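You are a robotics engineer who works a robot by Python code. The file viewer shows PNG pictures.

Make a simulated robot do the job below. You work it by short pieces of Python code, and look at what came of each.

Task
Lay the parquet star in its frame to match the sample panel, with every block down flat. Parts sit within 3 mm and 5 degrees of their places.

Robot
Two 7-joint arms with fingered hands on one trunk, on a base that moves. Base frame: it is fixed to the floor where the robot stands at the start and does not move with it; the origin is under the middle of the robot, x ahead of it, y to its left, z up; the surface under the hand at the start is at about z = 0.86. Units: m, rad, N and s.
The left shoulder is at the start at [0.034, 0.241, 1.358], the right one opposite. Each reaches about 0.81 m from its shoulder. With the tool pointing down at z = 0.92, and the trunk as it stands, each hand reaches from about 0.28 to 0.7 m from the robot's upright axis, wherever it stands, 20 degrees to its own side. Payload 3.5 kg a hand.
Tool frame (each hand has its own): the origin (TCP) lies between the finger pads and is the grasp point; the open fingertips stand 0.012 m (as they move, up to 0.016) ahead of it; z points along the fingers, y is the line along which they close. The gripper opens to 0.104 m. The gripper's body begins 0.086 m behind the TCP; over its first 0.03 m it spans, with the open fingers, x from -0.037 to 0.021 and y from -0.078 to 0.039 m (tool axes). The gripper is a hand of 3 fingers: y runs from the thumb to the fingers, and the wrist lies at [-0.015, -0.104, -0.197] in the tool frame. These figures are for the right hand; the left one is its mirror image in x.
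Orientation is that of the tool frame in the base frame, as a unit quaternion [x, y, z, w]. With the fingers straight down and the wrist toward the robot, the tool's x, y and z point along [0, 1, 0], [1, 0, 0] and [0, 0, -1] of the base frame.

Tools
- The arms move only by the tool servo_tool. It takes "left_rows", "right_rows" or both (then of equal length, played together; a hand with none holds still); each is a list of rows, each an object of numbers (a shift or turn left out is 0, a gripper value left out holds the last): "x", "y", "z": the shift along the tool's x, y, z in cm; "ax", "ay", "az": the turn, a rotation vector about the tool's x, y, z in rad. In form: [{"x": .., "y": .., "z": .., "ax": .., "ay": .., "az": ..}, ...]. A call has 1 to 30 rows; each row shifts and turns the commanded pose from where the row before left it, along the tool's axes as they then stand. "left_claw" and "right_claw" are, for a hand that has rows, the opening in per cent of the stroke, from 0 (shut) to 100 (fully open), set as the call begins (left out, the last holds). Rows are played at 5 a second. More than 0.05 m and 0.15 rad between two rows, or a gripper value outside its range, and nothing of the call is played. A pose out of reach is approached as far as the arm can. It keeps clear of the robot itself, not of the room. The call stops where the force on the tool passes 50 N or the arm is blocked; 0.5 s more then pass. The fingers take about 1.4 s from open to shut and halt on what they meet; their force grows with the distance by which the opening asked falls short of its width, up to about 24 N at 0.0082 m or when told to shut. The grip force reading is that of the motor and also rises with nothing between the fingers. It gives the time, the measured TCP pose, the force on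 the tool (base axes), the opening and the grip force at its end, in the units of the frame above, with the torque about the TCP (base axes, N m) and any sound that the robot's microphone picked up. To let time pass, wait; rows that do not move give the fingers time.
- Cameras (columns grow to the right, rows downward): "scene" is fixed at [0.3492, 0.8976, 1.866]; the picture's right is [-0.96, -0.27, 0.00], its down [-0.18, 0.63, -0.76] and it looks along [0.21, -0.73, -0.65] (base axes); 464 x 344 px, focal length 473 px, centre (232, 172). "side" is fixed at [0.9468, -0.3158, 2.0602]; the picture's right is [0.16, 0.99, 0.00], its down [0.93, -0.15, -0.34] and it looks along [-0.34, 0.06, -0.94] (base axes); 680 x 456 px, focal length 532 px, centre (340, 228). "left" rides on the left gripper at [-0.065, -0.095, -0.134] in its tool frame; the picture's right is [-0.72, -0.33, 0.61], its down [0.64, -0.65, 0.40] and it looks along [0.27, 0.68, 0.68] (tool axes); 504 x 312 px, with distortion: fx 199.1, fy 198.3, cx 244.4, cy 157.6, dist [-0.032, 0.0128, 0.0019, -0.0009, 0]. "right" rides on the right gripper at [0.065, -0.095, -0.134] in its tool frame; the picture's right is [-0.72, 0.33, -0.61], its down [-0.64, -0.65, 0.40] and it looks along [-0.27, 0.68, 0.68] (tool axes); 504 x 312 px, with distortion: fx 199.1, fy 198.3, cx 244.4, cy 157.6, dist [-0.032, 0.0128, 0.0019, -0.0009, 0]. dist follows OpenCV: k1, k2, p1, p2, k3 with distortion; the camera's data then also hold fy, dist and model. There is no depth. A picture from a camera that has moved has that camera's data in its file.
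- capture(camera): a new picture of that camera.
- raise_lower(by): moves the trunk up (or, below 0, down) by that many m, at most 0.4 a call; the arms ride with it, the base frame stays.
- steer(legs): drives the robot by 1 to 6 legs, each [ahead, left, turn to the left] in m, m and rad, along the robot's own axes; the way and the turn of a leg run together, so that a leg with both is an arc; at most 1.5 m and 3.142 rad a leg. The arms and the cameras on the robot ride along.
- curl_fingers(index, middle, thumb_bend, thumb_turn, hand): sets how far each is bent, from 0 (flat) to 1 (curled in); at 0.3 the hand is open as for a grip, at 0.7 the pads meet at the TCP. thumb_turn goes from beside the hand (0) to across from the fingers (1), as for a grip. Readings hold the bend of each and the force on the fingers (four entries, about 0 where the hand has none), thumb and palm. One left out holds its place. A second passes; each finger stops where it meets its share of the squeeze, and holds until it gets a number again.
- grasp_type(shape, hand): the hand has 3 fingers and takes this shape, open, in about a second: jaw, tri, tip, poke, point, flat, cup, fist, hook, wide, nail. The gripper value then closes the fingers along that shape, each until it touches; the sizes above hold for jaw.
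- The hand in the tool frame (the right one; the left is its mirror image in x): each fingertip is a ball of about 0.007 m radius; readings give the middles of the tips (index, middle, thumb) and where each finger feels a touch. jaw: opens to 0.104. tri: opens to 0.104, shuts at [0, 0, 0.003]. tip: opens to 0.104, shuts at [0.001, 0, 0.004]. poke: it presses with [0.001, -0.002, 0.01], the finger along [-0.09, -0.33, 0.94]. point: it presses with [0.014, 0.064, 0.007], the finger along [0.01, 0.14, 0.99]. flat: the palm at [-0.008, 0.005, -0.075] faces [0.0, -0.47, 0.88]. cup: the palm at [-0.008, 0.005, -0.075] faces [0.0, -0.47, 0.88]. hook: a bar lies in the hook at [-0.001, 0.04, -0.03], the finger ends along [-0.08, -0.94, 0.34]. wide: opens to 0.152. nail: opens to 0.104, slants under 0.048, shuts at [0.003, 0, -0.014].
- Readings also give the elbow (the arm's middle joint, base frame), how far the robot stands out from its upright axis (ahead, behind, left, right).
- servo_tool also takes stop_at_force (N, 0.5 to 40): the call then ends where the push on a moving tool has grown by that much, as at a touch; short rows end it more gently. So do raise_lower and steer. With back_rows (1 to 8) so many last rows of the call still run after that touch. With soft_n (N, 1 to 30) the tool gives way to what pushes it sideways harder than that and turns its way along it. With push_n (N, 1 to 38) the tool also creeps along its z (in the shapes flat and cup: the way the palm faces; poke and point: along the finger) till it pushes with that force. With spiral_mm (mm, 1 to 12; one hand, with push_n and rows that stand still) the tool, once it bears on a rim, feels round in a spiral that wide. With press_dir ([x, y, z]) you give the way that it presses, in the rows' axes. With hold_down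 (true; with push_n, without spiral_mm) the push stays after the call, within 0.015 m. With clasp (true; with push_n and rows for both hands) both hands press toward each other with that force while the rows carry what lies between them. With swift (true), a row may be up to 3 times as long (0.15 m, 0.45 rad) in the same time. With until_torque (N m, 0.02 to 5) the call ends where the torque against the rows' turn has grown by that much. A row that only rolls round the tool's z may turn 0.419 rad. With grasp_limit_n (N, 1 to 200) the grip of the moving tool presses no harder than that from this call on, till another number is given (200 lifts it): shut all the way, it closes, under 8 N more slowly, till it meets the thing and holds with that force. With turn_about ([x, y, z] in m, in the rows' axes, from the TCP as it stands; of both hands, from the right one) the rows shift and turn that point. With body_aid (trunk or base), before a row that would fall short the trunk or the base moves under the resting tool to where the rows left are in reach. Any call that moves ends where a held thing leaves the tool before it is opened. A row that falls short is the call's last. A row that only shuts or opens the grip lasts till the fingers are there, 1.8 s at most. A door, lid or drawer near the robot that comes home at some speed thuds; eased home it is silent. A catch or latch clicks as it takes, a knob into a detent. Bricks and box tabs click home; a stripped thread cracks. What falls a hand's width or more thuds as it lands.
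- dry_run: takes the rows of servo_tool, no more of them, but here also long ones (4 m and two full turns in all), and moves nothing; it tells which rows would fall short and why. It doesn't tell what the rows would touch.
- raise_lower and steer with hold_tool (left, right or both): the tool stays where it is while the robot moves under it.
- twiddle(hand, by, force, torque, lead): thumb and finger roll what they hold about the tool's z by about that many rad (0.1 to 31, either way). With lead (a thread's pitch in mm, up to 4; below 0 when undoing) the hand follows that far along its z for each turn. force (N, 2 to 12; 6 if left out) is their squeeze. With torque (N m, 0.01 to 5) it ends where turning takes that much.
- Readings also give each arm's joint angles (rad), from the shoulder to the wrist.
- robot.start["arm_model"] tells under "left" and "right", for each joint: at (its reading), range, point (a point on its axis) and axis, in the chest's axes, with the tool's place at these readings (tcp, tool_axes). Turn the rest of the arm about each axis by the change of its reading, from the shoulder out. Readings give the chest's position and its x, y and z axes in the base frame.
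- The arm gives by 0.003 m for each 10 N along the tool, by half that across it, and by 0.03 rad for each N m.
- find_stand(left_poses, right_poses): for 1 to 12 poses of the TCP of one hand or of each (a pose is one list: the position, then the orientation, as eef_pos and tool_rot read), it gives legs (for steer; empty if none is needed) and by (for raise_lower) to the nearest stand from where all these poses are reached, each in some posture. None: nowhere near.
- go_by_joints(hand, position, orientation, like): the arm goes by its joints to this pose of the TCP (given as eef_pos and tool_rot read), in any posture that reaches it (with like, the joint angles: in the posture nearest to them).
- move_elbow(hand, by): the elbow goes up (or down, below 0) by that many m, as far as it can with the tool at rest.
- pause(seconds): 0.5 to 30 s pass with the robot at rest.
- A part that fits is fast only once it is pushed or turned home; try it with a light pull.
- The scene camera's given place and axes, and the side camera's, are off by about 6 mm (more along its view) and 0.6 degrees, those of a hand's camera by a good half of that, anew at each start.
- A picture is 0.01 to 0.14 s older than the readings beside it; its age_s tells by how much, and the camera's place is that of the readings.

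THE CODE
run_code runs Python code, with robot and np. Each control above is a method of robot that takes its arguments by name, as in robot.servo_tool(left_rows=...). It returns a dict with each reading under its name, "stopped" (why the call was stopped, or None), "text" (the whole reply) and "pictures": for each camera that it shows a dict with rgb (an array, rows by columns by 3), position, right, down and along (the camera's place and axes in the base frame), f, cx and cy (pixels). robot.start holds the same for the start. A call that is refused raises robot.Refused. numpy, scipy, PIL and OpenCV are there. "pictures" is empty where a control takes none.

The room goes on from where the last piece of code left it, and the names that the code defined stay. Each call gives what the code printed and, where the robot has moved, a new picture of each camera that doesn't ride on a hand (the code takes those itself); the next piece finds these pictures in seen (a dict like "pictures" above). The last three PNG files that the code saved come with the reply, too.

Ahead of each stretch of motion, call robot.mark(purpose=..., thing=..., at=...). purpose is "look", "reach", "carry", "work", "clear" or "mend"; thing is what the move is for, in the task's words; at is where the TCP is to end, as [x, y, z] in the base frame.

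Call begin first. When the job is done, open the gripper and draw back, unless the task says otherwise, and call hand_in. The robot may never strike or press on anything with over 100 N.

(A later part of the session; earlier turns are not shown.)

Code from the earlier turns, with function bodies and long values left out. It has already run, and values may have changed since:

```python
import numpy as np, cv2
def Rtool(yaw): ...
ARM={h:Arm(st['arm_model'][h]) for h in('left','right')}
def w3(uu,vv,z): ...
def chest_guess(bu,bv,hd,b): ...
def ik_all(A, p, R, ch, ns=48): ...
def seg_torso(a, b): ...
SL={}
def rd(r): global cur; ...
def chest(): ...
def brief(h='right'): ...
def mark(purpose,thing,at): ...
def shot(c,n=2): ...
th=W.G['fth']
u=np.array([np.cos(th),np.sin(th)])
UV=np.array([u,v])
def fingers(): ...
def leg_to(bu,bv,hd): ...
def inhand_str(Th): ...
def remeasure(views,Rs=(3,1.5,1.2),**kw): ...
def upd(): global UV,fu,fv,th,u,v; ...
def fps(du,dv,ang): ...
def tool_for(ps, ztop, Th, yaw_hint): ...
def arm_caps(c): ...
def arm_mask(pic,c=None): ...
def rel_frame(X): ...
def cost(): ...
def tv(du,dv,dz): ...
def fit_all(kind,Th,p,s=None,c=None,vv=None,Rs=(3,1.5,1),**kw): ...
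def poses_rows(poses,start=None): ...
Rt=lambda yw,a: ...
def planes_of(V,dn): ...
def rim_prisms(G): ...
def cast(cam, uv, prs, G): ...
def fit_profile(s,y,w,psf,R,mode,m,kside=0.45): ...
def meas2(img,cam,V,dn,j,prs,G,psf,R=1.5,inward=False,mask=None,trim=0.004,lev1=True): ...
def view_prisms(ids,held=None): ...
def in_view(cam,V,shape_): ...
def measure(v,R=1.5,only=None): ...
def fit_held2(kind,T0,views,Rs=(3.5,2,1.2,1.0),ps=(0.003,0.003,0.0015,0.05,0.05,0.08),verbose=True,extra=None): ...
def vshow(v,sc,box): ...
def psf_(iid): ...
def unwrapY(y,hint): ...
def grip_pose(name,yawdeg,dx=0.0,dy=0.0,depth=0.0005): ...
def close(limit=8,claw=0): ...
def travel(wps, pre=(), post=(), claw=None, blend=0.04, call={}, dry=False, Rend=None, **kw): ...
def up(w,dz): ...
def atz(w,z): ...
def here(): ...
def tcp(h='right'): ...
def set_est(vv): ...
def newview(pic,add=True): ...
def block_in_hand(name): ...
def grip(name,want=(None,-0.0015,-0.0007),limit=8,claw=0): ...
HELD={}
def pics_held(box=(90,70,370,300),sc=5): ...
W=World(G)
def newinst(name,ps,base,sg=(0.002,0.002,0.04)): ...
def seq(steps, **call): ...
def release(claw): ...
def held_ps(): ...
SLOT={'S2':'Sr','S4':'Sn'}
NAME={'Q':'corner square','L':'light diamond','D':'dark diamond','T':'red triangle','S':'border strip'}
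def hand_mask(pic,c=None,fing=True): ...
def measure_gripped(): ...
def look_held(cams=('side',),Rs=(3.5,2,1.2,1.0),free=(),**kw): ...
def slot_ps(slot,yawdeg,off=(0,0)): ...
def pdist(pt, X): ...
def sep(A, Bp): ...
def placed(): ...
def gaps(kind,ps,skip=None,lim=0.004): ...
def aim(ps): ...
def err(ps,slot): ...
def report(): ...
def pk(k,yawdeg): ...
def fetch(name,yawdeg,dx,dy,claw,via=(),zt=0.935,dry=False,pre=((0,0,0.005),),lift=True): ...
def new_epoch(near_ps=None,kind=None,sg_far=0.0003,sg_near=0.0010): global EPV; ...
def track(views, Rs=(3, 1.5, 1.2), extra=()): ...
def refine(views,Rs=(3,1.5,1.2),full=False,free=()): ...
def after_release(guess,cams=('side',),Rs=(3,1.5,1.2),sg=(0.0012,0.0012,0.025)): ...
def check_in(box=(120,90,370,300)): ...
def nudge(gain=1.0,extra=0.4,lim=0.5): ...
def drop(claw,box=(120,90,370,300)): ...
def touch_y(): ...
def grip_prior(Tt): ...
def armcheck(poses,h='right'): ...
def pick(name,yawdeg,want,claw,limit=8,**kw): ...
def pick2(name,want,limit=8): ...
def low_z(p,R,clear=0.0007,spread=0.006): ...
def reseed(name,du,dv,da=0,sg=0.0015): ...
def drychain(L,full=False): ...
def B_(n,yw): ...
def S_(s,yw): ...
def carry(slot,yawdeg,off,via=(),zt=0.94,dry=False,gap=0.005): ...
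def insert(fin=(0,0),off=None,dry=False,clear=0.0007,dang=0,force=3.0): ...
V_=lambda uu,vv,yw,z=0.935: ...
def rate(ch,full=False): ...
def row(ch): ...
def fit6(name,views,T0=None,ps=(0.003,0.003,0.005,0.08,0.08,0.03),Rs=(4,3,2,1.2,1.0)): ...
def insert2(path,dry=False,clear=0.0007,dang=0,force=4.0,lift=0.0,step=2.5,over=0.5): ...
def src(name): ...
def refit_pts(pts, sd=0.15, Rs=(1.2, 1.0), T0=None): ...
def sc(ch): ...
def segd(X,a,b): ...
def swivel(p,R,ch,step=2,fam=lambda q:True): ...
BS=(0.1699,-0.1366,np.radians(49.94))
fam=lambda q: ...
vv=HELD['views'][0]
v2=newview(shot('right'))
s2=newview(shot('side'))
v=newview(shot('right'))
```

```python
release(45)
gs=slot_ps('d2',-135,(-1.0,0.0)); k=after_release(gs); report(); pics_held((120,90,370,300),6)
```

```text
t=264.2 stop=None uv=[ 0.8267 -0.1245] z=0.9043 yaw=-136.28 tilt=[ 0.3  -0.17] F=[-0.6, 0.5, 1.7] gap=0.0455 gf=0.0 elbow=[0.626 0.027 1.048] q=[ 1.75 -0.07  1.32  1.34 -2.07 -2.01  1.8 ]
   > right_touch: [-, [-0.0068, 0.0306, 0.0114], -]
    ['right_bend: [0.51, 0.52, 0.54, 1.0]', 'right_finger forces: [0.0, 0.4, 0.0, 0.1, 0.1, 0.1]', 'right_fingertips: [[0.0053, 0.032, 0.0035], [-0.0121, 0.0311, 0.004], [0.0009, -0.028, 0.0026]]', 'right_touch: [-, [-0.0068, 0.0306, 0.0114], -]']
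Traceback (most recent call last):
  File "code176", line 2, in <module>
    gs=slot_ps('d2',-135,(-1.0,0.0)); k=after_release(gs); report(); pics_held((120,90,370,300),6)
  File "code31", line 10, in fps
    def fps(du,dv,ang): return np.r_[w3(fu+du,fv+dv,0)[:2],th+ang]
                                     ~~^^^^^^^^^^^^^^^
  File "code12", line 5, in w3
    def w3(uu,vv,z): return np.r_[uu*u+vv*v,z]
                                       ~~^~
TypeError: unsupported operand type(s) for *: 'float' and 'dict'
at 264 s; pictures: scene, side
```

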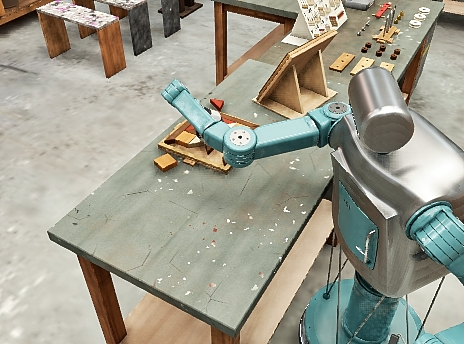

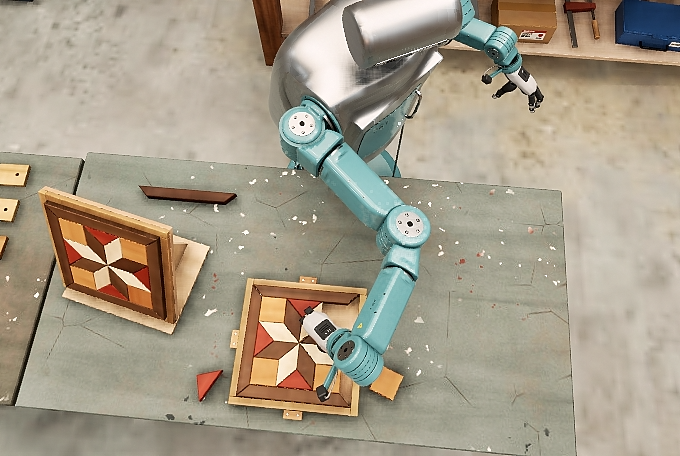

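```python
v=UV[1].copy(); print(u,v)
import types,dis
def gnames(co):
    s={i.argval for i in dis.get_instructions(co) if i.opname=='LOAD_GLOBAL'}
    for c_ in co.co_consts:
        if isinstance(c_,types.CodeType): s|=gnames(c_)
    return s
mine={'a','b','c','y','z','x','h','n','o','i','I','J','V','dn','cam','box','sc','g','k','r','pts','fam','Pn','P0','P1','vs','v2','s2','im','vv','y_','s','f','Tg','c0','hd','bv','g0','gs','src','segd','swivel','BS','chB'}
for nm_,f_ in list(globals().items()):
    if isinstance(f_,types.FunctionType):
        hit=gnames(f_.__code__)&mine
        if hit: print(nm_,hit)
gs=slot_ps('d2',-135,(-1.0,0.0)); k=after_release(gs); report(); pics_held((120,90,370,300),6)
```

```text
[ 0.9675 -0.2528] [0.2528 0.9675]
table {'pts'}
sc {'J'}
swivel {'segd', 'Pn'}
   views [('right', 263, 0.12, [0.2, 0.9, -0.2, -2.1, -1.9, -1.6]), ('side', 149, 0.17, '')]
   laid D4 [-1.95  1.14 -0.42] drop shift [-0.95  1.14 -0.42] sd [0.25 0.38 0.48]
   S2 Sr [ 0.07 -2.19 -0.05] {'Qnr': 1.0, 'd5': 2.0, 'Tr': 1.2, 'Qfr': 1.3, 'Sf': 1.9}
   S4 Sn [-1.2   1.05 -0.27] {'Qnr': 0.7, 'd4': 1.8, 'Tn': 1.0, 'd3': 1.5}
   Q2 Qnr [-1.13 -1.51  0.37] {'Sr': 1.0, 'Sn': 0.7, 'd4': -0.2, 'd5': 0.9, 'Tr': 1.3, 'Tn': 2.3}
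   D2 d4 [-1.   -1.12  1.61] {'Sn': 1.8, 'Qnr': -0.2, 'd5': 0.7, 'd6': -0.0, 'd7': 2.4, 'd0': 2.9, 'Tn': 0.5, 'd3': -1.6, 'd1': 2.0, 'd2': 1.6}
   L4 d5 [-0.26 -1.12 -0.38] {'Sr': 2.0, 'Qnr': 0.9, 'd4': 0.7, 'Tr': 0.2, 'd6': -3.5, 'd7': 0.1, 'd0': 0.0, 'd3': 1.9, 'd1': 1.2}
   T3 Tr [-1.07 -1.52  0.24] {'Sr': 1.2, 'Qnr': 1.3, 'd5': 0.2, 'd6': 0.3, 'Qfr': 1.2}
   D3 d6 [-2.43 -0.44  1.81] {'d4': -0.0, 'd5': -3.5, 'Tr': 0.3, 'Qfr': 0.3, 'd7': 0.8, 'd0': 2.0, 'd3': -0.0}
   Q3 Qfr [-1.   -1.41 -0.36] {'Sr': 1.3, 'Tr': 1.2, 'd6': 0.3, 'd7': 0.6, 'Tf': 2.6, 'Sf': 1.0}
   L3 d7 [-0.79 -1.2   0.15] {'d4': 2.4, 'd5': 0.1, 'd6': 0.8, 'Qfr': 0.6, 'd0': -0.8, 'Tf': 1.3, 'Sf': 1.1, 'd3': 1.9, 'd1': 1.6}
   D1 d0 [-0.68 -2.4   0.01] {'d4': 2.9, 'd5': 0.0, 'd6': 2.0, 'd7': -0.8, 'Qfl': 2.1, 'Tf': -0.8, 'Sf': 1.2, 'd3': 2.2, 'd1': 1.4}
   Q1 Qfl [ 0.63 -0.73  0.26] {'d0': 2.1, 'Tf': 1.0, 'Sf': -0.4, 'd1': 1.1}
   T2 Tf [-0.41 -0.23 -0.22] {'Qfr': 2.6, 'd7': 1.3, 'd0': -0.8, 'Qfl': 1.0, 'Sf': 0.7}
   S3 Sf [-0.34  0.14 -0.15] {'Sr': 1.9, 'Qfr': 1.0, 'd7': 1.1, 'd0': 1.2, 'Qfl': -0.4, 'Tf': 0.7}
   T1 Tn [-0.26 -0.53  0.7 ] {'Sn': 1.0, 'Qnr': 2.3, 'd4': 0.5, 'd3': -0.0}
   L2 d3 [-1.29  0.3  -2.68] {'Sn': 1.5, 'd4': -1.6, 'd5': 1.9, 'd6': -0.0, 'd7': 1.9, 'd0': 2.2, 'Tn': -0.0, 'd2': 0.3}
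   L1 d1 [-0.14 -0.55 -0.19] {'d4': 2.0, 'd5': 1.2, 'd7': 1.6, 'd0': 1.4, 'Qfl': 1.1, 'd2': 2.2}
   D4 d2 [-1.95  1.14 -0.42] {'d4': 1.6, 'd3': 0.3, 'd1': 2.2}
at 264 s; pictures: a.png, b.png
```

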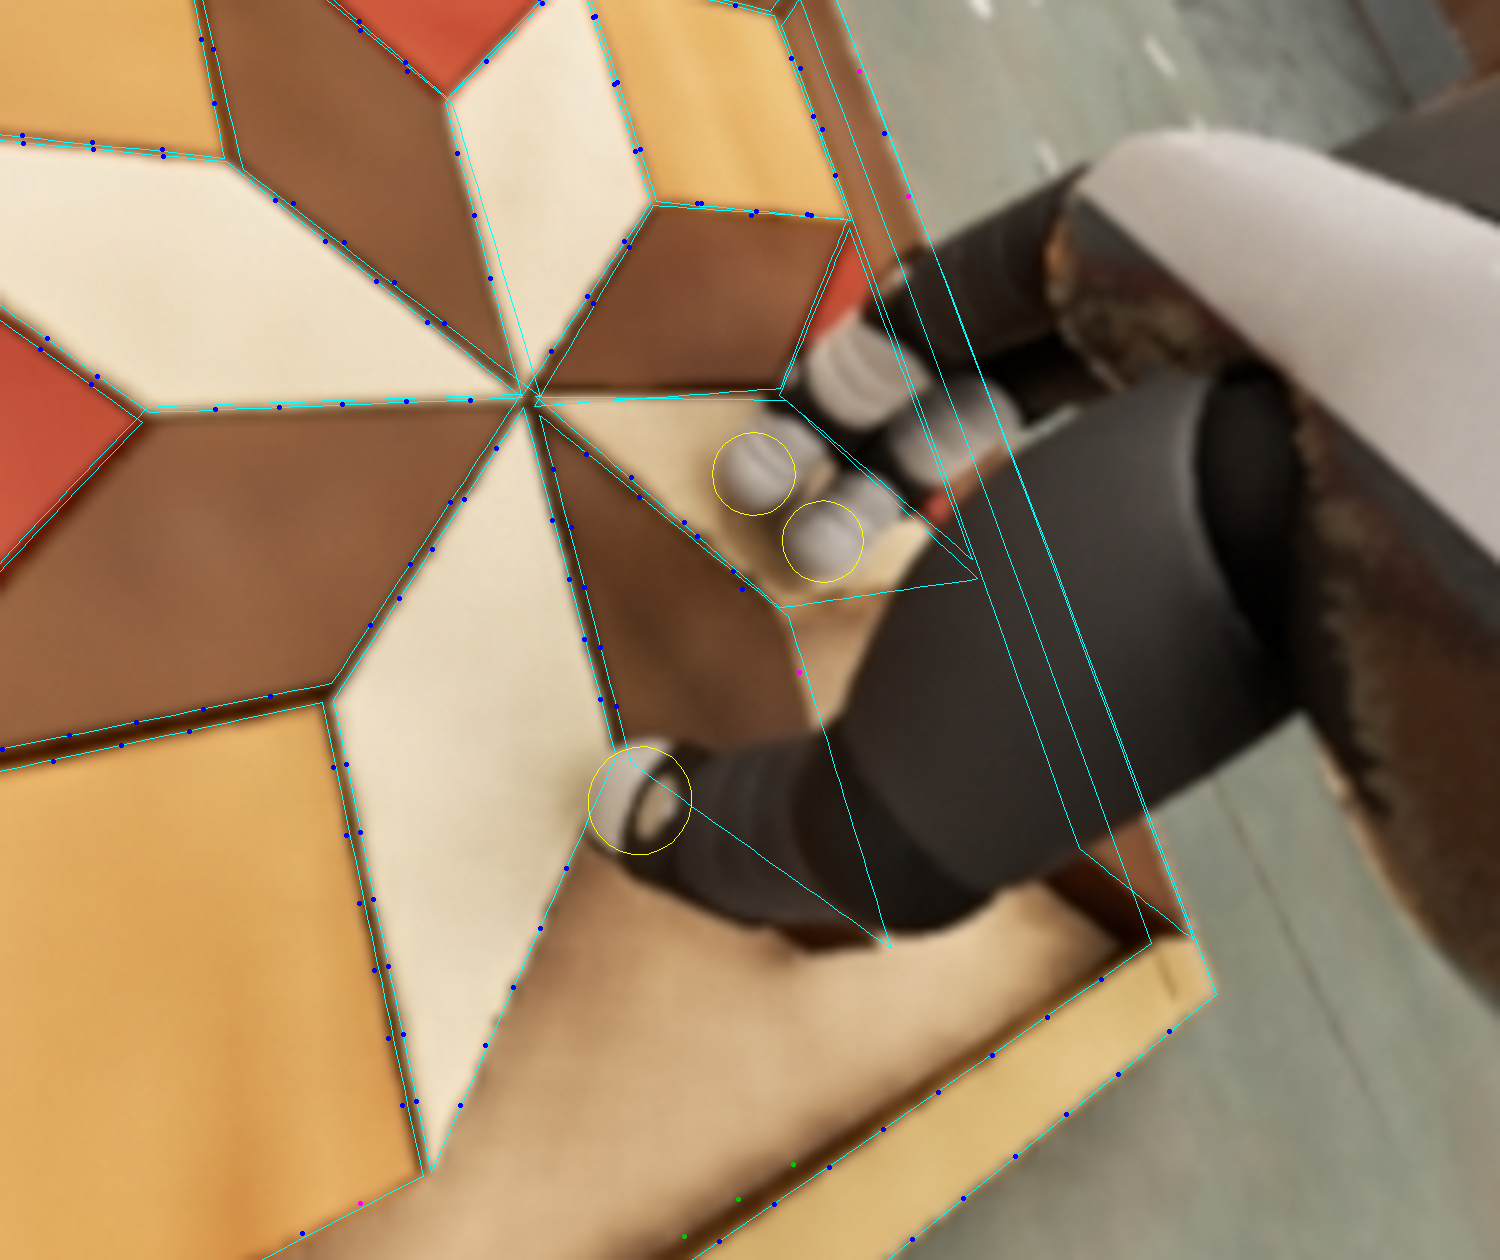

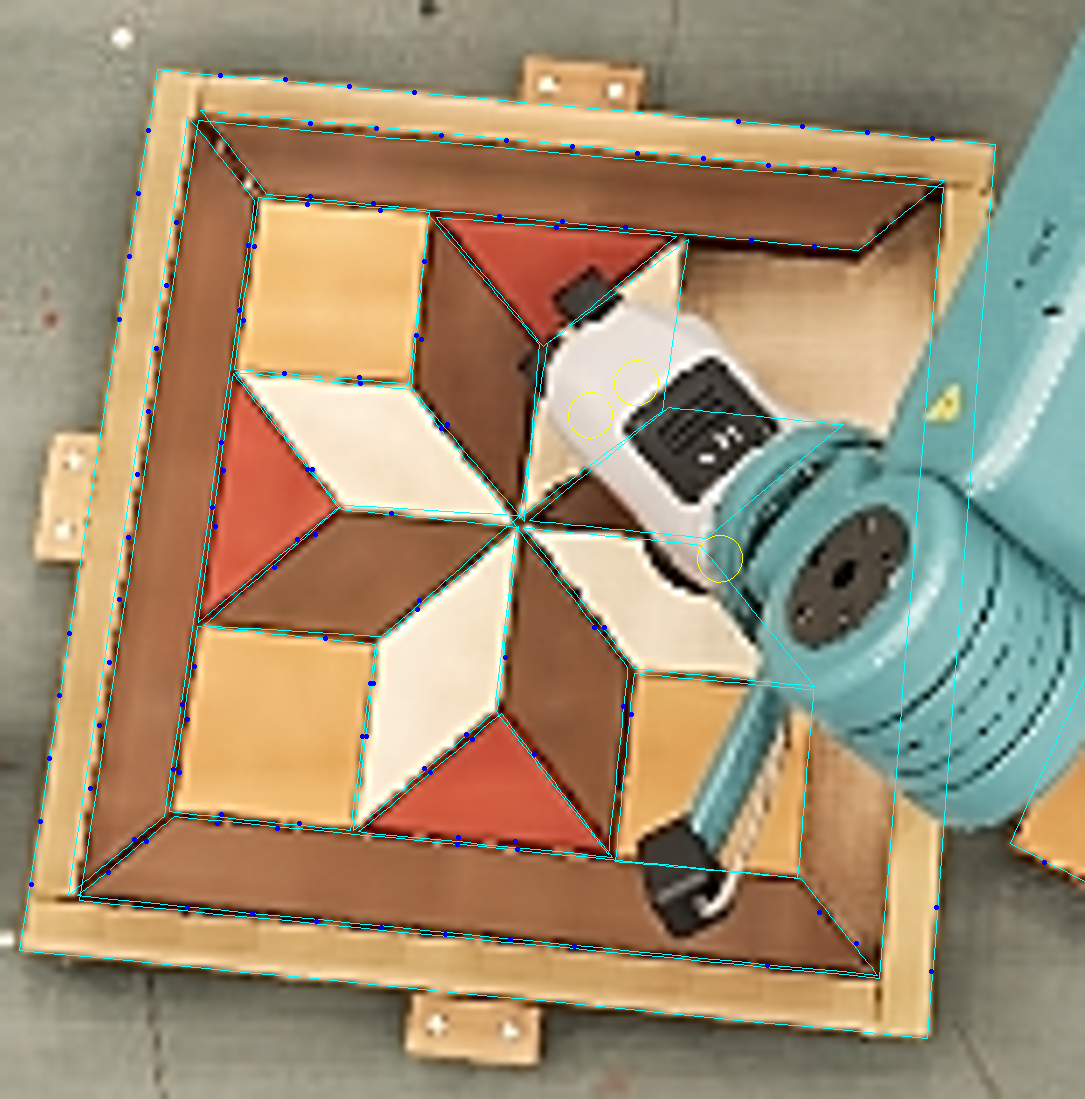

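```python
def SW(n,y,z,ch,step=3):
    _,a_,c_,_=(S_(n,y) if n in SL else B_(n,y)); print(n,y,z); swivel(w3(a_,c_,z),Rtool(th+np.radians(y)),ch,step,lambda q:q[2]>-0.6 and q[1]<1.6)
SW('T4',-118.5,0.88,chest()); SW('Tl',-90,0.905,chest(),2)
ch17=chest_guess(*BS,-0.16); ch17=(ch17[0]+[0.006,0.008,0],ch17[1])
SW('Tl',-90,0.905,ch17); SW('Q4',-21,0.88,ch17); SW('Q4',-111,0.88,ch17); SW('Qnl',0,0.905,ch17); SW('Qnl',-90,0.905,ch17)
fetch('T4',-118.5,0.0025,0.001,56,dry=True)
```

```text
T4 -118.5 0.88
   [ 0.72 -0.17  1.  ] mg 0.11 pan 0.173 [1.5, 0.7, 1.0, 0.8, -1.5, -1.9, 1.4]
   [ 0.72 -0.15  1.03] mg 0.28 pan 0.185 [1.6, 0.6, 1.2, 0.8, -1.8, -1.7, 1.4]
   [ 0.72 -0.14  1.06] mg 0.43 pan 0.191 [1.8, 0.6, 1.5, 0.8, -2.2, -1.6, 1.5]
   [ 0.72 -0.15  1.1 ] mg 0.34 pan 0.191 [2.0, 0.6, 1.8, 0.8, -2.5, -1.5, 1.6]
   [ 0.71 -0.21  1.16] mg 0.12 pan 0.137 [2.5, 0.8, 2.4, 0.8, 2.7, -1.4, 2.0]
Tl -90 0.905
   [0.58 0.04 0.97] mg 0.12 pan 0.270 [1.5, -0.2, 0.9, 1.5, -1.8, -1.9, 1.1]
   [0.57 0.06 1.01] mg 0.12 pan 0.270 [1.6, -0.3, 1.1, 1.5, -1.9, -1.7, 1.1]
   [0.55 0.06 1.15] mg 0.08 pan 0.270 [2.1, -0.3, 1.9, 1.5, -2.5, -1.3, 1.5]
   [0.56 0.04 1.19] mg 0.09 pan 0.270 [2.3, -0.2, 2.1, 1.5, -2.8, -1.2, 1.7]
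Tl -90 0.905
   [ 0.56 -0.04  1.05] mg 0.14 pan 0.266 [1.1, -0.1, 0.8, 1.1, -1.4, -1.9, 1.5]
   [ 0.55 -0.01  1.09] mg 0.22 pan 0.272 [1.3, -0.2, 1.2, 1.1, -1.7, -1.7, 1.5]
   [0.55 0.01 1.14] mg 0.18 pan 0.275 [1.5, -0.2, 1.6, 1.1, -2.1, -1.4, 1.6]
   [0.56 0.   1.19] mg 0.22 pan 0.275 [1.7, -0.2, 1.9, 1.1, -2.4, -1.3, 1.7]
Q4 -21 0.88
   [ 0.64 -0.18  1.05] mg 0.39 pan 0.177 [1.0, 0.6, -0.6, 1.1, 0.2, -1.6, 1.3]
   [ 0.61 -0.15  1.02] mg 0.39 pan 0.209 [0.9, 0.4, -0.2, 1.1, -0.2, -1.6, 1.1]
   [ 0.58 -0.11  1.01] mg 0.46 pan 0.239 [0.9, 0.2, 0.2, 1.1, -0.5, -1.5, 0.9]
   [ 0.56 -0.07  1.02] mg 0.41 pan 0.260 [0.9, 0.0, 0.5, 1.1, -0.8, -1.4, 0.7]
   [ 0.54 -0.03  1.04] mg 0.25 pan 0.271 [1.1, -0.2, 0.8, 1.1, -1.1, -1.2, 0.6]
   [ 0.53 -0.    1.08] mg 0.14 pan 0.275 [1.2, -0.3, 1.2, 1.1, -1.4, -1.0, 0.5]
   [0.53 0.02 1.13] mg 0.11 pan 0.276 [1.4, -0.3, 1.6, 1.1, -1.7, -0.8, 0.5]
   [0.54 0.02 1.18] mg 0.15 pan 0.276 [1.6, -0.2, 2.0, 1.1, -2.2, -0.6, 0.7]
   [ 0.57 -0.    1.22] mg 0.10 pan 0.275 [1.8, -0.1, 2.4, 1.1, -2.8, -0.5, 1.0]
Q4 -111 0.88
  no
Qnl 0 0.905
   [ 0.58 -0.36  0.99] mg 0.22 pan 0.082 [0.1, 0.8, 0.0, 2.2, 0.3, -1.8, 1.1]
   [ 0.54 -0.3   0.94] mg 0.15 pan 0.101 [0.2, 0.5, 0.2, 2.2, 0.1, -1.9, 0.7]
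   [ 0.49 -0.22  0.91] mg 0.18 pan 0.180 [0.3, 0.2, 0.4, 2.2, -0.2, -1.8, 0.4]
   [ 0.46 -0.13  0.92] mg 0.28 pan 0.246 [0.4, -0.1, 0.6, 2.2, -0.4, -1.7, 0.0]
   [0.51 0.02 1.29] mg 0.09 pan 0.246 [2.1, -0.3, 2.4, 2.2, -0.6, -0.6, -1.6]
   [ 0.62 -0.39  1.07] mg 0.35 pan 0.012 [0.2, 1.2, -0.2, 2.2, 0.5, -1.6, 1.4]
Qnl -90 0.905
   [ 0.5  -0.03  1.02] mg 0.11 pan 0.275 [0.9, -0.3, 0.8, 1.5, -1.5, -1.9, 1.4]
NOT MOVED: 12 every row is in reach elbow min z 1.066 panel 0.069 ik err 0.0002 elbow end [ 0.72 -0.15  1.07]
at 264 s; pictures: scene, side
```

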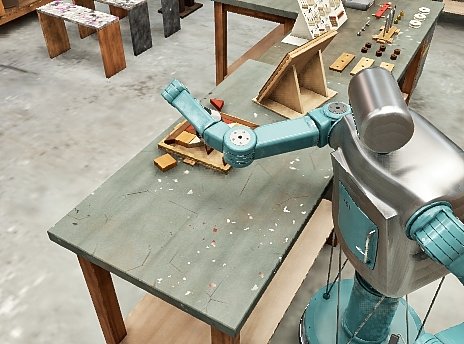

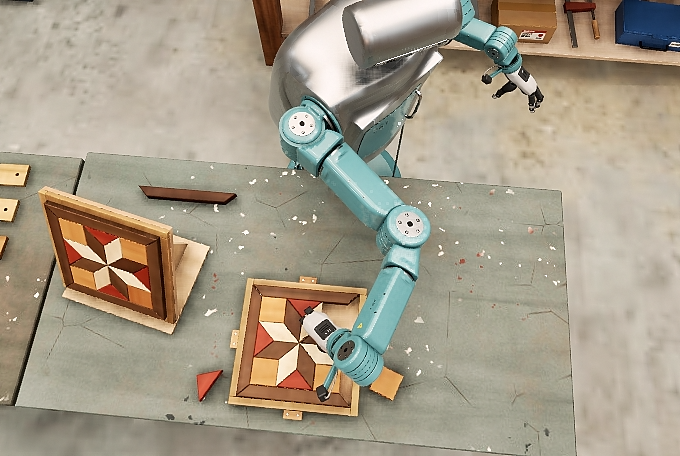

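```python
r=fetch('T4',-118.5,0.0025,0.001,56)
vshow(HELD['views'][0],5,(130,90,350,300)).save('a.png')
```

```text
t=267.1 stop=None uv=[ 0.9384 -0.3659] z=0.8821 yaw=-118.68 tilt=[-0.36  0.02] F=[0.5, 0.7, -0.2] gap=0.0571 gf=0.1 elbow=[ 0.725 -0.144  1.056] q=[ 1.79  0.6   1.44  0.84 -2.09 -1.6   1.48]
   rows 12 miss mm [-2.37  0.08  1.83] yaw deg -0.17
   views [('right', 35, 0.16, [-0.5, -0.6, 0.8, 1.2, -1.2, -0.3]), ('side', 105, 0.13, '')]
    in hand mm [-1.79 -2.49  1.19] tilt(x,y) [0.34 0.32] ang -0.11 z by readings 1.85
at 267 s; pictures: scene, side, a.png
```

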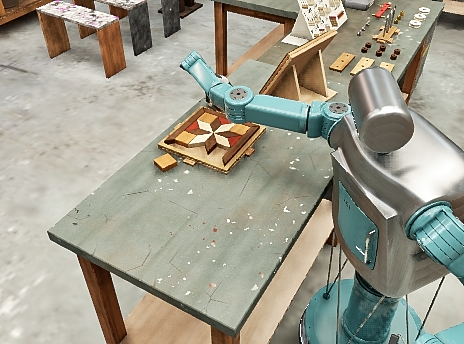

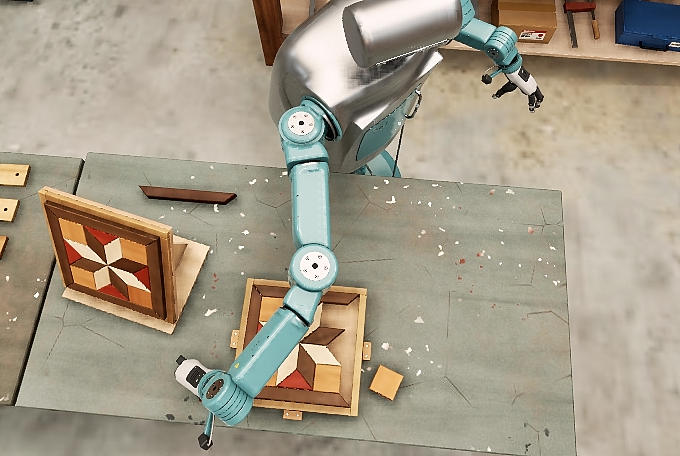

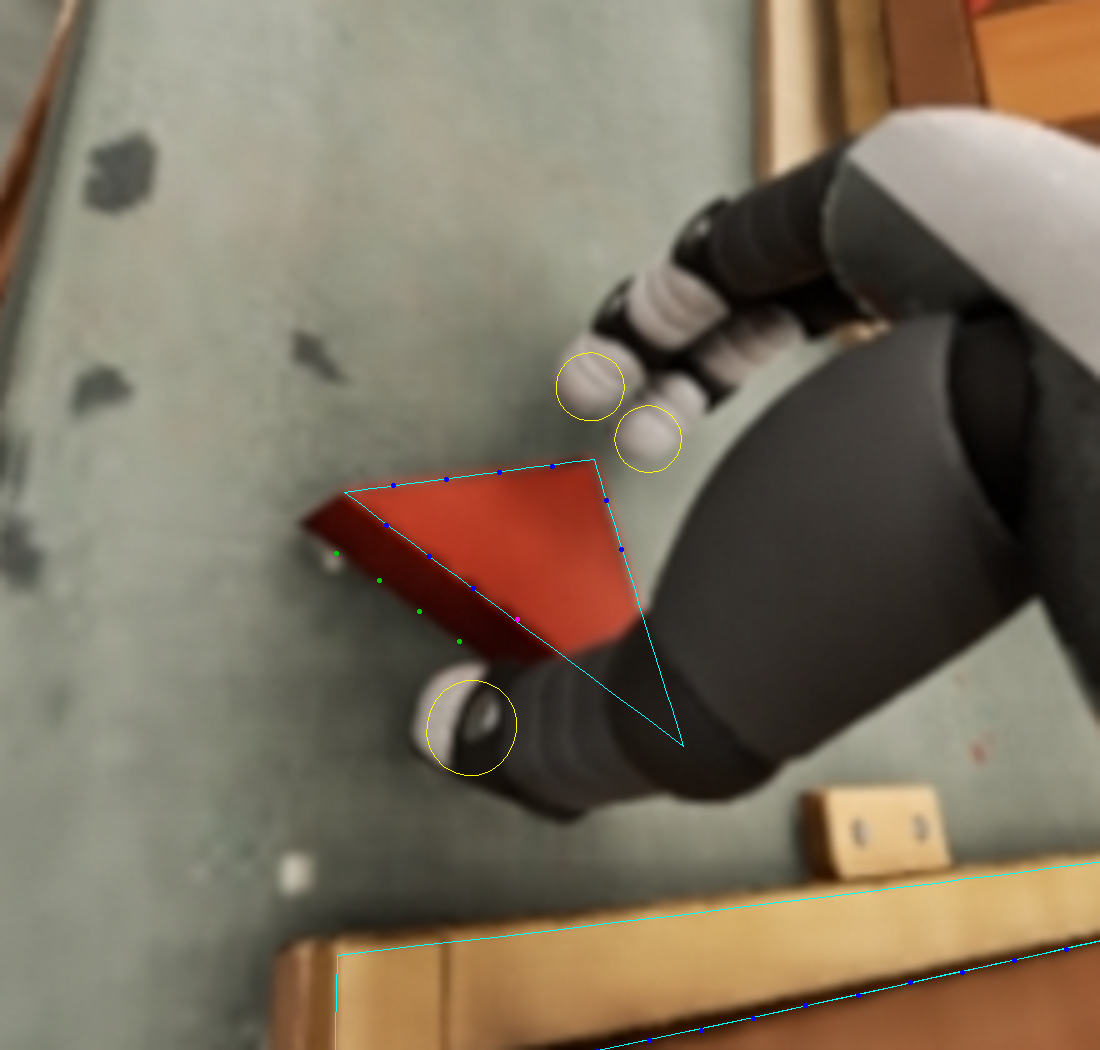

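```python
grip('T4',want=(-0.0024,-0.0012,0.0),limit=8); measure_gripped(); pics_held((130,90,350,300),5)
for o in [(0,0),(0,3),(0,6)]:
    print(o,gaps('T',slot_ps('Tl',-90,o),lim=0.008))
```

```text
before in hand mm [-1.79 -2.49  1.19] tilt(x,y) [0.34 0.32] ang -0.11 fix [ 0.6 -1.3  1.2]
t=269.4 stop=None uv=[ 0.9402 -0.3656] z=0.8812 yaw=-118.54 tilt=[-0.51 -0.04] F=[-0.2, 0.6, 1.0] gap=0.0295 gf=8.1 elbow=[ 0.726 -0.145  1.055] q=[ 1.78  0.6   1.44  0.83 -2.09 -1.61  1.48]
   > right_touch: [[0.0038, 0.0161, 0.004], [-0.0072, 0.0154, 0.0036], [0.0005, -0.0182, 0.003]]
    ['right_bend: [0.61, 0.6, 0.57, 1.0]', 'right_finger forces: [3.5, 3.3, 0.0, 0.1, 6.3, 0.0]', 'right_fingertips: [[0.0062, 0.019, 0.0039], [-0.0114, 0.0205, 0.0037], [0.001, -0.0242, 0.0025]]', 'right_touch: [[0.0038, 0.0161, 0.004], [-0.0072, 0.0154, 0.0036], [0.0005, -0.0182, 0.003]]']
   views [('right', 24, 0.07, [-0.1, -0.0, 0.2, 0.6, -1.1, 0.2]), ('side', 105, 0.15, '')]
   gripped in hand mm [-1.73 -1.76  0.13] tilt(x,y) [0.41 0.29] ang -1.11
(0, 0) {'Qfl': 1.8, 'd1': 0.9, 'd2': 0.6}
(0, 3) {'Qfl': 3.9, 'd1': 3.0, 'd2': 2.7}
(0, 6) {'Qfl': 6.0, 'd1': 5.1, 'd2': 4.8}
at 269 s; pictures: scene, side, a.png, b.png
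```

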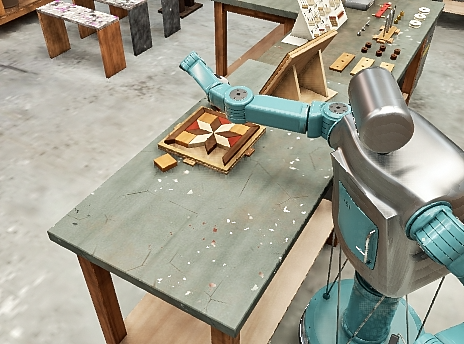

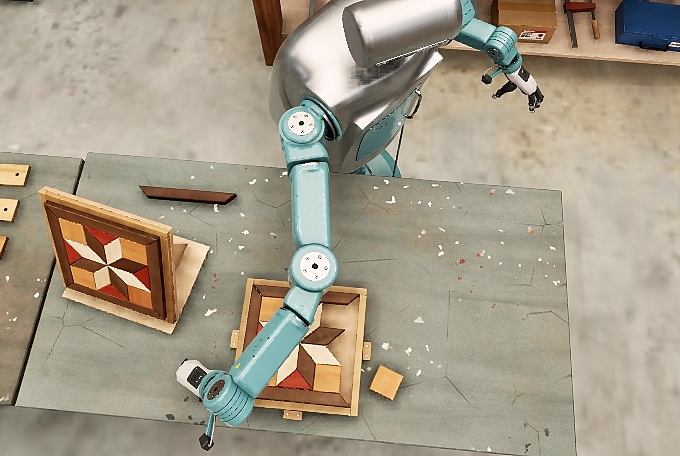

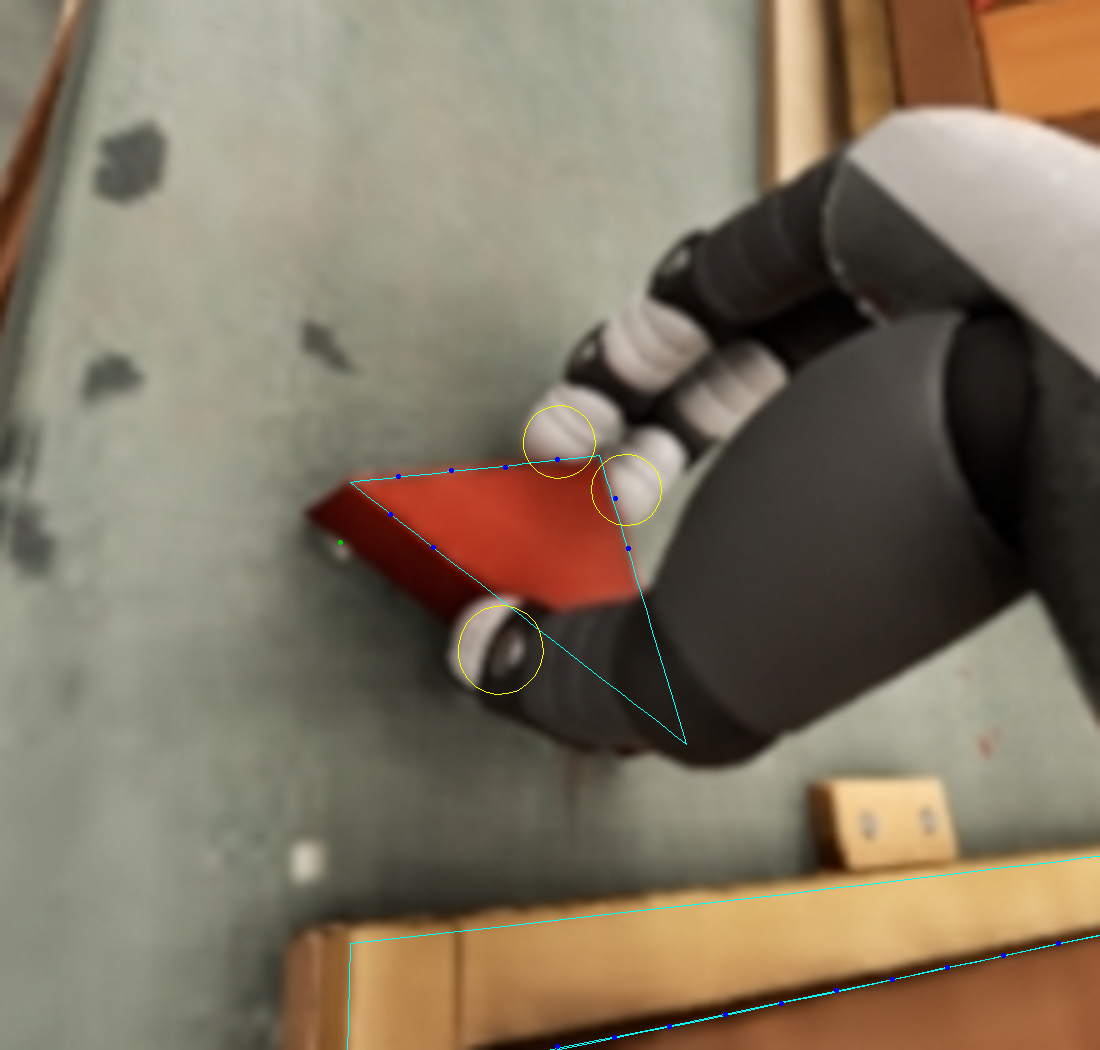

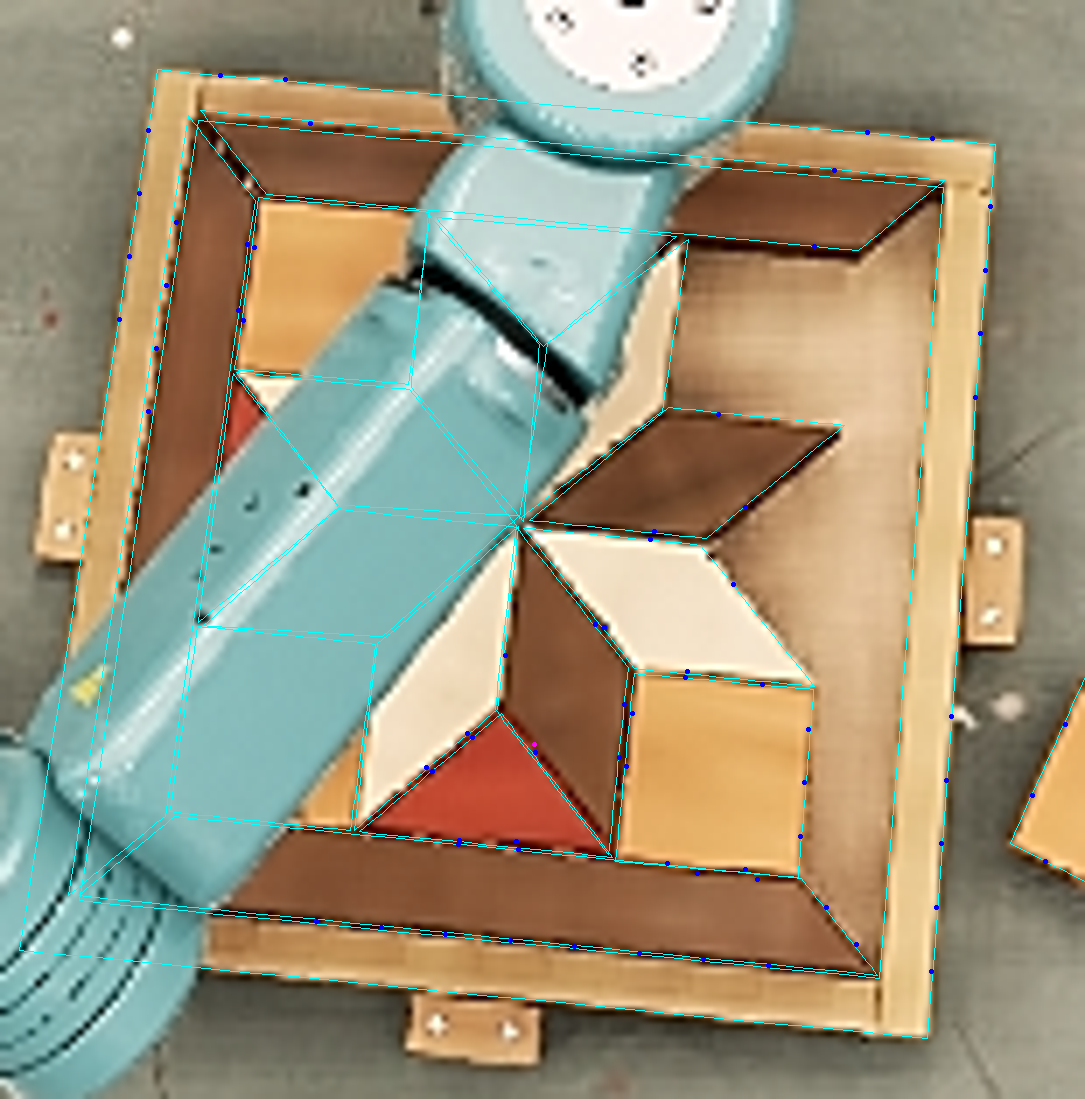

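```python
def rng(n,y,z,ch):
    _,a_,c_,_=(S_(n,y) if n in SL else B_(n,y)); A=ARM['right']; o=ik_all(A,w3(a_,c_,z),Rtool(th+np.radians(y)),ch,96)
    if o is None: return '   none    '
    Q,E,w,d=o; mg=np.minimum(Q-A.rg[:,0],A.rg[:,1]-Q).min(1); Eb=E@ch[1].T+ch[0]; st=seg_torso(E,np.broadcast_to(w,E.shape))
    ok=(mg>0)&(Q[:,5]<0)&(Q[:,2]>-1.0)&(Q[:,1]<1.6)&(Q[:,2]<1.9)
    if not ok.any(): return '   none    '
    return '%4.2f z%4.2f%s'%(np.minimum(mg,(A.tab[0][-1]-d)*10)[ok].max(),Eb[ok,2].min(),'*' if st[ok].max()<1.05 else ' ')
JJ=[('Tl',-90,.905),('Q4',-21,.88),('Qnl',-90,.905),('Qnl',-55,.93),('Qnl',0,.905),('S1',0,.88),('Sl',-90,.905)]
print(' '*18,' '.join('%-11s'%(n+str(y)) for n,y,_ in JJ))
for bv,hd in [(-0.1366,50),(-0.07,50),(0.0,50),(0.0,45),(0.07,45)]:
    for b in (-0.03,-0.07,-0.11,-0.16):
        ch=chest_guess(0.169,bv,np.radians(hd),b); ch=(ch[0]+[0.006,0.008,0],ch[1])
        print('%6.2f %3d %6.2f '%(bv,hd,b),' '.join(rng(n,y,z,ch) for n,y,z in JJ))
```

```text
Tl-90       Q4-21       Qnl-90      Qnl-55      Qnl0        S10         Sl-90      
 -0.14  50  -0.03  0.13 z1.15  0.04 z1.17  0.23 z1.09  0.28 z1.05  0.66 z1.03  0.10 z1.06     none    
 -0.14  50  -0.07  0.30 z1.10  0.23 z1.10  0.19 z1.06  0.24 z1.02  0.55 z0.99  0.05 z1.03  0.15 z1.13 
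 -0.14  50  -0.11  0.31 z1.07  0.40 z1.06  0.15 z1.03  0.20 z0.99  0.45 z0.96  0.03 z0.99  0.30 z1.08 
 -0.14  50  -0.16  0.25 z1.03  0.50 z1.01  0.11 z1.00  0.17 z0.96  0.35 z0.91  0.10 z0.97  0.26 z1.05 
 -0.07  50  -0.03  0.41 z1.11  0.36 z1.11  0.26 z1.06  0.31 z1.04  0.57 z1.03  0.17 z1.06  0.30 z1.13 
 -0.07  50  -0.07  0.36 z1.07  0.56 z1.06  0.22 z1.04  0.28 z1.00  0.46 z0.99  0.16 z1.03  0.35 z1.08 
 -0.07  50  -0.11  0.33 z1.04  0.58 z1.02  0.19 z1.01  0.23 z0.97  0.37 z0.95  0.18 z1.01  0.31 z1.05 
 -0.07  50  -0.16  0.30 z1.00  0.49 z0.98  0.16 z0.98  0.20 z0.94  0.27 z0.91  0.26 z0.99  0.28 z1.01 
  0.00  50  -0.03  0.44 z1.09  0.63 z1.08  0.31 z1.05  0.37 z1.03  0.54 z1.03  0.33 z1.08  0.43 z1.10 
  0.00  50  -0.07  0.40 z1.05  0.74 z1.04  0.28 z1.02  0.31 z1.00  0.43 z0.99  0.32 z1.05  0.39 z1.06 
  0.00  50  -0.11  0.38 z1.02  0.63 z1.00  0.26 z0.99  0.29 z0.96  0.34 z0.95  0.31 z1.03  0.36 z1.03 
  0.00  50  -0.16  0.36 z0.98  0.53 z0.96  0.25 z0.96  0.26 z0.93  0.24 z0.91  0.31 z1.01  0.33 z0.99 
  0.00  45  -0.03  0.43 z1.10  0.48 z1.10  0.29 z1.06  0.35 z1.04  0.59 z1.03  0.38 z1.06  0.39 z1.11 
  0.00  45  -0.07  0.38 z1.06  0.68 z1.05  0.26 z1.02  0.31 z1.00  0.48 z0.99  0.37 z1.03  0.37 z1.07 
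  0.00  45  -0.11  0.35 z1.03  0.62 z1.01  0.23 z1.00  0.27 z0.97  0.38 z0.95  0.38 z1.01  0.33 z1.04 
  0.00  45  -0.16  0.32 z1.00  0.51 z0.97  0.21 z0.97  0.24 z0.93  0.29 z0.91  0.39 z0.98  0.29 z1.00 
  0.07  45  -0.03  0.48 z1.09  0.68 z1.08  0.35 z1.05  0.47 z1.03  0.60 z1.03  0.57 z1.09  0.45 z1.09 
  0.07  45  -0.07  0.44 z1.05  0.80 z1.04  0.31 z1.01  0.42 z1.00  0.49 z0.99  0.55 z1.06  0.41 z1.06 
  0.07  45  -0.11  0.41 z1.02  0.72 z1.00  0.29 z0.98  0.41 z0.96  0.40 z0.95  0.47 z1.04  0.38 z1.02 
  0.07  45  -0.16  0.39 z0.98  0.63 z0.96  0.28 z0.95  0.31 z0.93  0.31 z0.91  0.34 z1.02  0.35 z0.98
at 269 s; pictures: none, as the robot has not moved
```

```python
mark('carry',NAME['T'],w3(0.843,-0.089,0.904))
r=travel([atz(here(),0.94),V_(0.86,-0.25,-100,0.94)],pre=[(0,0,0.004)],blend=0.03)
if r is not None:
    fingers()
    r=rd(robot.raise_lower(by=0.23,hold_tool='right')); brief(); print(r['stopped'],cur['trunk travel left (down, up)'],cur['chest position'])
    if r['stopped'] is None:
        r=rd(robot.steer(legs=[leg_to(0.169,0.035,np.radians(47))])); brief(); fingers(); print(r['stopped'])
        x,y_,h=cur['robot x, y, heading']; print(UV@np.array([x,y_]),np.degrees(h-th))
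```

```text
t=271.5 stop=None uv=[ 0.86   -0.2502] z=0.9407 yaw=-99.84 tilt=[0.07 0.34] F=[-0.1, 0.6, -0.3] gap=0.0296 gf=8.1 elbow=[0.642 0.016 1.073] q=[ 1.86  0.    1.35  1.59 -2.15 -1.44  1.  ]
   > right_touch: [[0.0021, 0.0154, 0.0033], [-0.0078, 0.0164, 0.0039], [-0.0002, -0.0176, 0.0032]]
   rows 8 miss mm [-0.07 -0.22  0.7 ] yaw deg 0.16
    ['right_bend: [0.61, 0.61, 0.57, 1.0]', 'right_finger forces: [4.1, 4.0, 0.0, 0.0, 6.7, 0.1]', 'right_fingertips: [[0.0062, 0.019, 0.0039], [-0.0111, 0.0185, 0.004], [0.001, -0.0242, 0.0025]]', 'right_touch: [[0.0021, 0.0154, 0.0033], [-0.0078, 0.0164, 0.0039], [-0.0002, -0.0176, 0.0032]]']
t=275.6 stop=None uv=[ 0.8599 -0.2502] z=0.9398 yaw=-100.07 tilt=[0.07 0.34] F=[0.0, -0.6, -0.6] gap=0.0277 gf=8.5 elbow=[ 0.603 -0.069  1.201] q=[ 1.32  0.08  1.67  1.13 -1.97 -1.3   1.52]
   > right_touch: [[0.0034, 0.0144, 0.0037], [-0.0073, 0.0159, 0.0038], [-0.0001, -0.0186, 0.0027]]
None [-0.394, 0.36] [0.1486, -0.1569, 1.2965]
t=277.4 stop=None uv=[ 0.8499 -0.1134] z=0.9413 yaw=-102.90 tilt=[0.22 0.42] F=[-0.6, 0.1, -0.8] gap=0.0277 gf=7.8 elbow=[0.602 0.078 1.2  ] q=[ 1.32  0.08  1.67  1.14 -1.97 -1.3   1.52]
   > right_touch: [[0.0031, 0.0149, 0.0038], [-0.0081, 0.0159, 0.0037], [0.0007, -0.0192, 0.0035]]
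    ['right_bend: [0.61, 0.61, 0.57, 1.0]', 'right_finger forces: [4.4, 4.2, 0.0, 0.0, 6.9, 0.0]', 'right_fingertips: [[0.0062, 0.019, 0.0039], [-0.0111, 0.0185, 0.004], [0.001, -0.0242, 0.0025]]', 'right_touch: [[0.0031, 0.0149, 0.0038], [-0.0081, 0.0159, 0.0037], [0.0007, -0.0192, 0.0035]]']
None
[0.1657 0.0386] 47.358615648484054
at 277 s; pictures: scene, side
```

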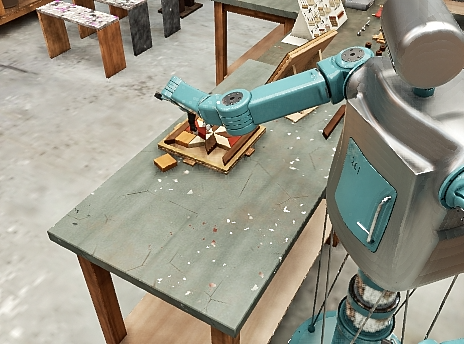

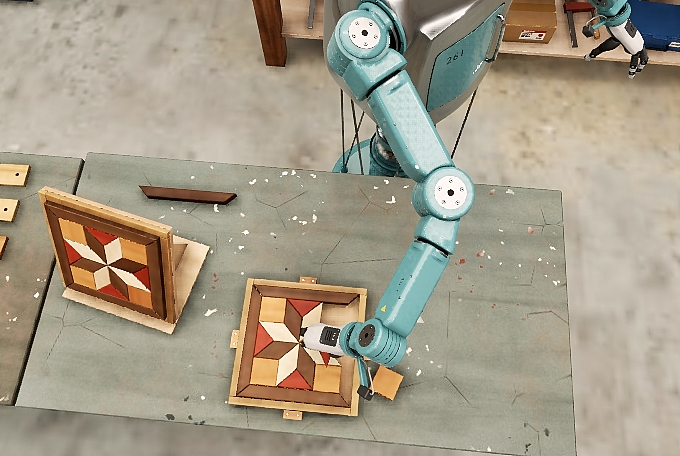

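```python
def carry_on(slot,yawdeg,off,via=(),gap=0.005,dry=False,dang=0):
    ps=slot_ps(slot,yawdeg,off); ps[2]+=np.radians(dang); hov=tool_for(ps,W.G['zf']+2*W.G['h']+gap,HELD['Th'],th+np.radians(yawdeg)); HELD.update(slot=slot,yaw=yawdeg,off=off); SLOT[HELD['name']]=slot
    r=travel(list(via)+[atz(hov,0.932),hov],blend=0.02,ease_end=(0.15,0.4,0.75),dry=dry)
    if r is not None: fingers(); HELD['hov']=hov; HELD['miss']=UV@(tcp()[0]-hov[:3])[:2]*1000
    return r
r=carry_on('Tl',-90,(-0.3,5))
if r is not None:
    look_held(); pics_held((120,90,370,300),5); insert(fin=(0,0.3),dry=True)
```

```text
t=278.8 stop=None uv=[ 0.8448 -0.0853] z=0.9150 yaw=-88.91 tilt=[-0.25 -0.2 ] F=[0.0, 0.4, -0.3] gap=0.0277 gf=8.0 elbow=[0.577 0.11  1.202] q=[ 1.33 -0.05  1.78  1.26 -2.01 -1.05  1.38]
   > right_touch: [[0.0025, 0.0159, 0.0041], [-0.0069, 0.0161, 0.0035], [0.0001, -0.0188, 0.0024]]
   rows 5 miss mm [ 0.8  -0.03  0.04] yaw deg -0.02
    ['right_bend: [0.61, 0.61, 0.57, 1.0]', 'right_finger forces: [4.4, 4.3, 0.1, 0.0, 6.9, 0.0]', 'right_fingertips: [[0.0062, 0.019, 0.0039], [-0.0111, 0.0185, 0.004], [0.001, -0.0242, 0.0025]]', 'right_touch: [[0.0025, 0.0159, 0.0041], [-0.0069, 0.0161, 0.0035], [0.0001, -0.0188, 0.0024]]']
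   views [('right', 150, 0.26, [-0.4, 0.2, -0.0, -1.6, -3.1, -1.8])]
   held n [9] mad 0.16 sd [0.3  0.43 0.51] [0.61 0.9  0.77]
   hand only  in hand mm [-1.44 -1.97  0.03] tilt(x,y) [0.41 0.12] ang -1.31
   held n [9, 0] mad 0.14 sd [0.3  0.43 0.52] [0.61 0.91 0.77]
   all        in hand mm [-1.43 -1.96  0.05] tilt(x,y) [0.36 0.14] ang -1.30
   bottom corners (frame mm) [[0.4, 62.6], [39.1, 101.1], [-38.1, 101.3]] over floor [21.4 21.4 21.5]
   fix [-0.78 -1.01] slack [0.4  0.26] yaw 0.11 down -8.8 slide [ 0.3 -4.7] gaps on entry {'d2': 3.9} at the end {'Qfl': 1.9, 'd1': 1.0, 'd2': 0.8}
at 279 s; pictures: scene, side, a.png, b.png
```

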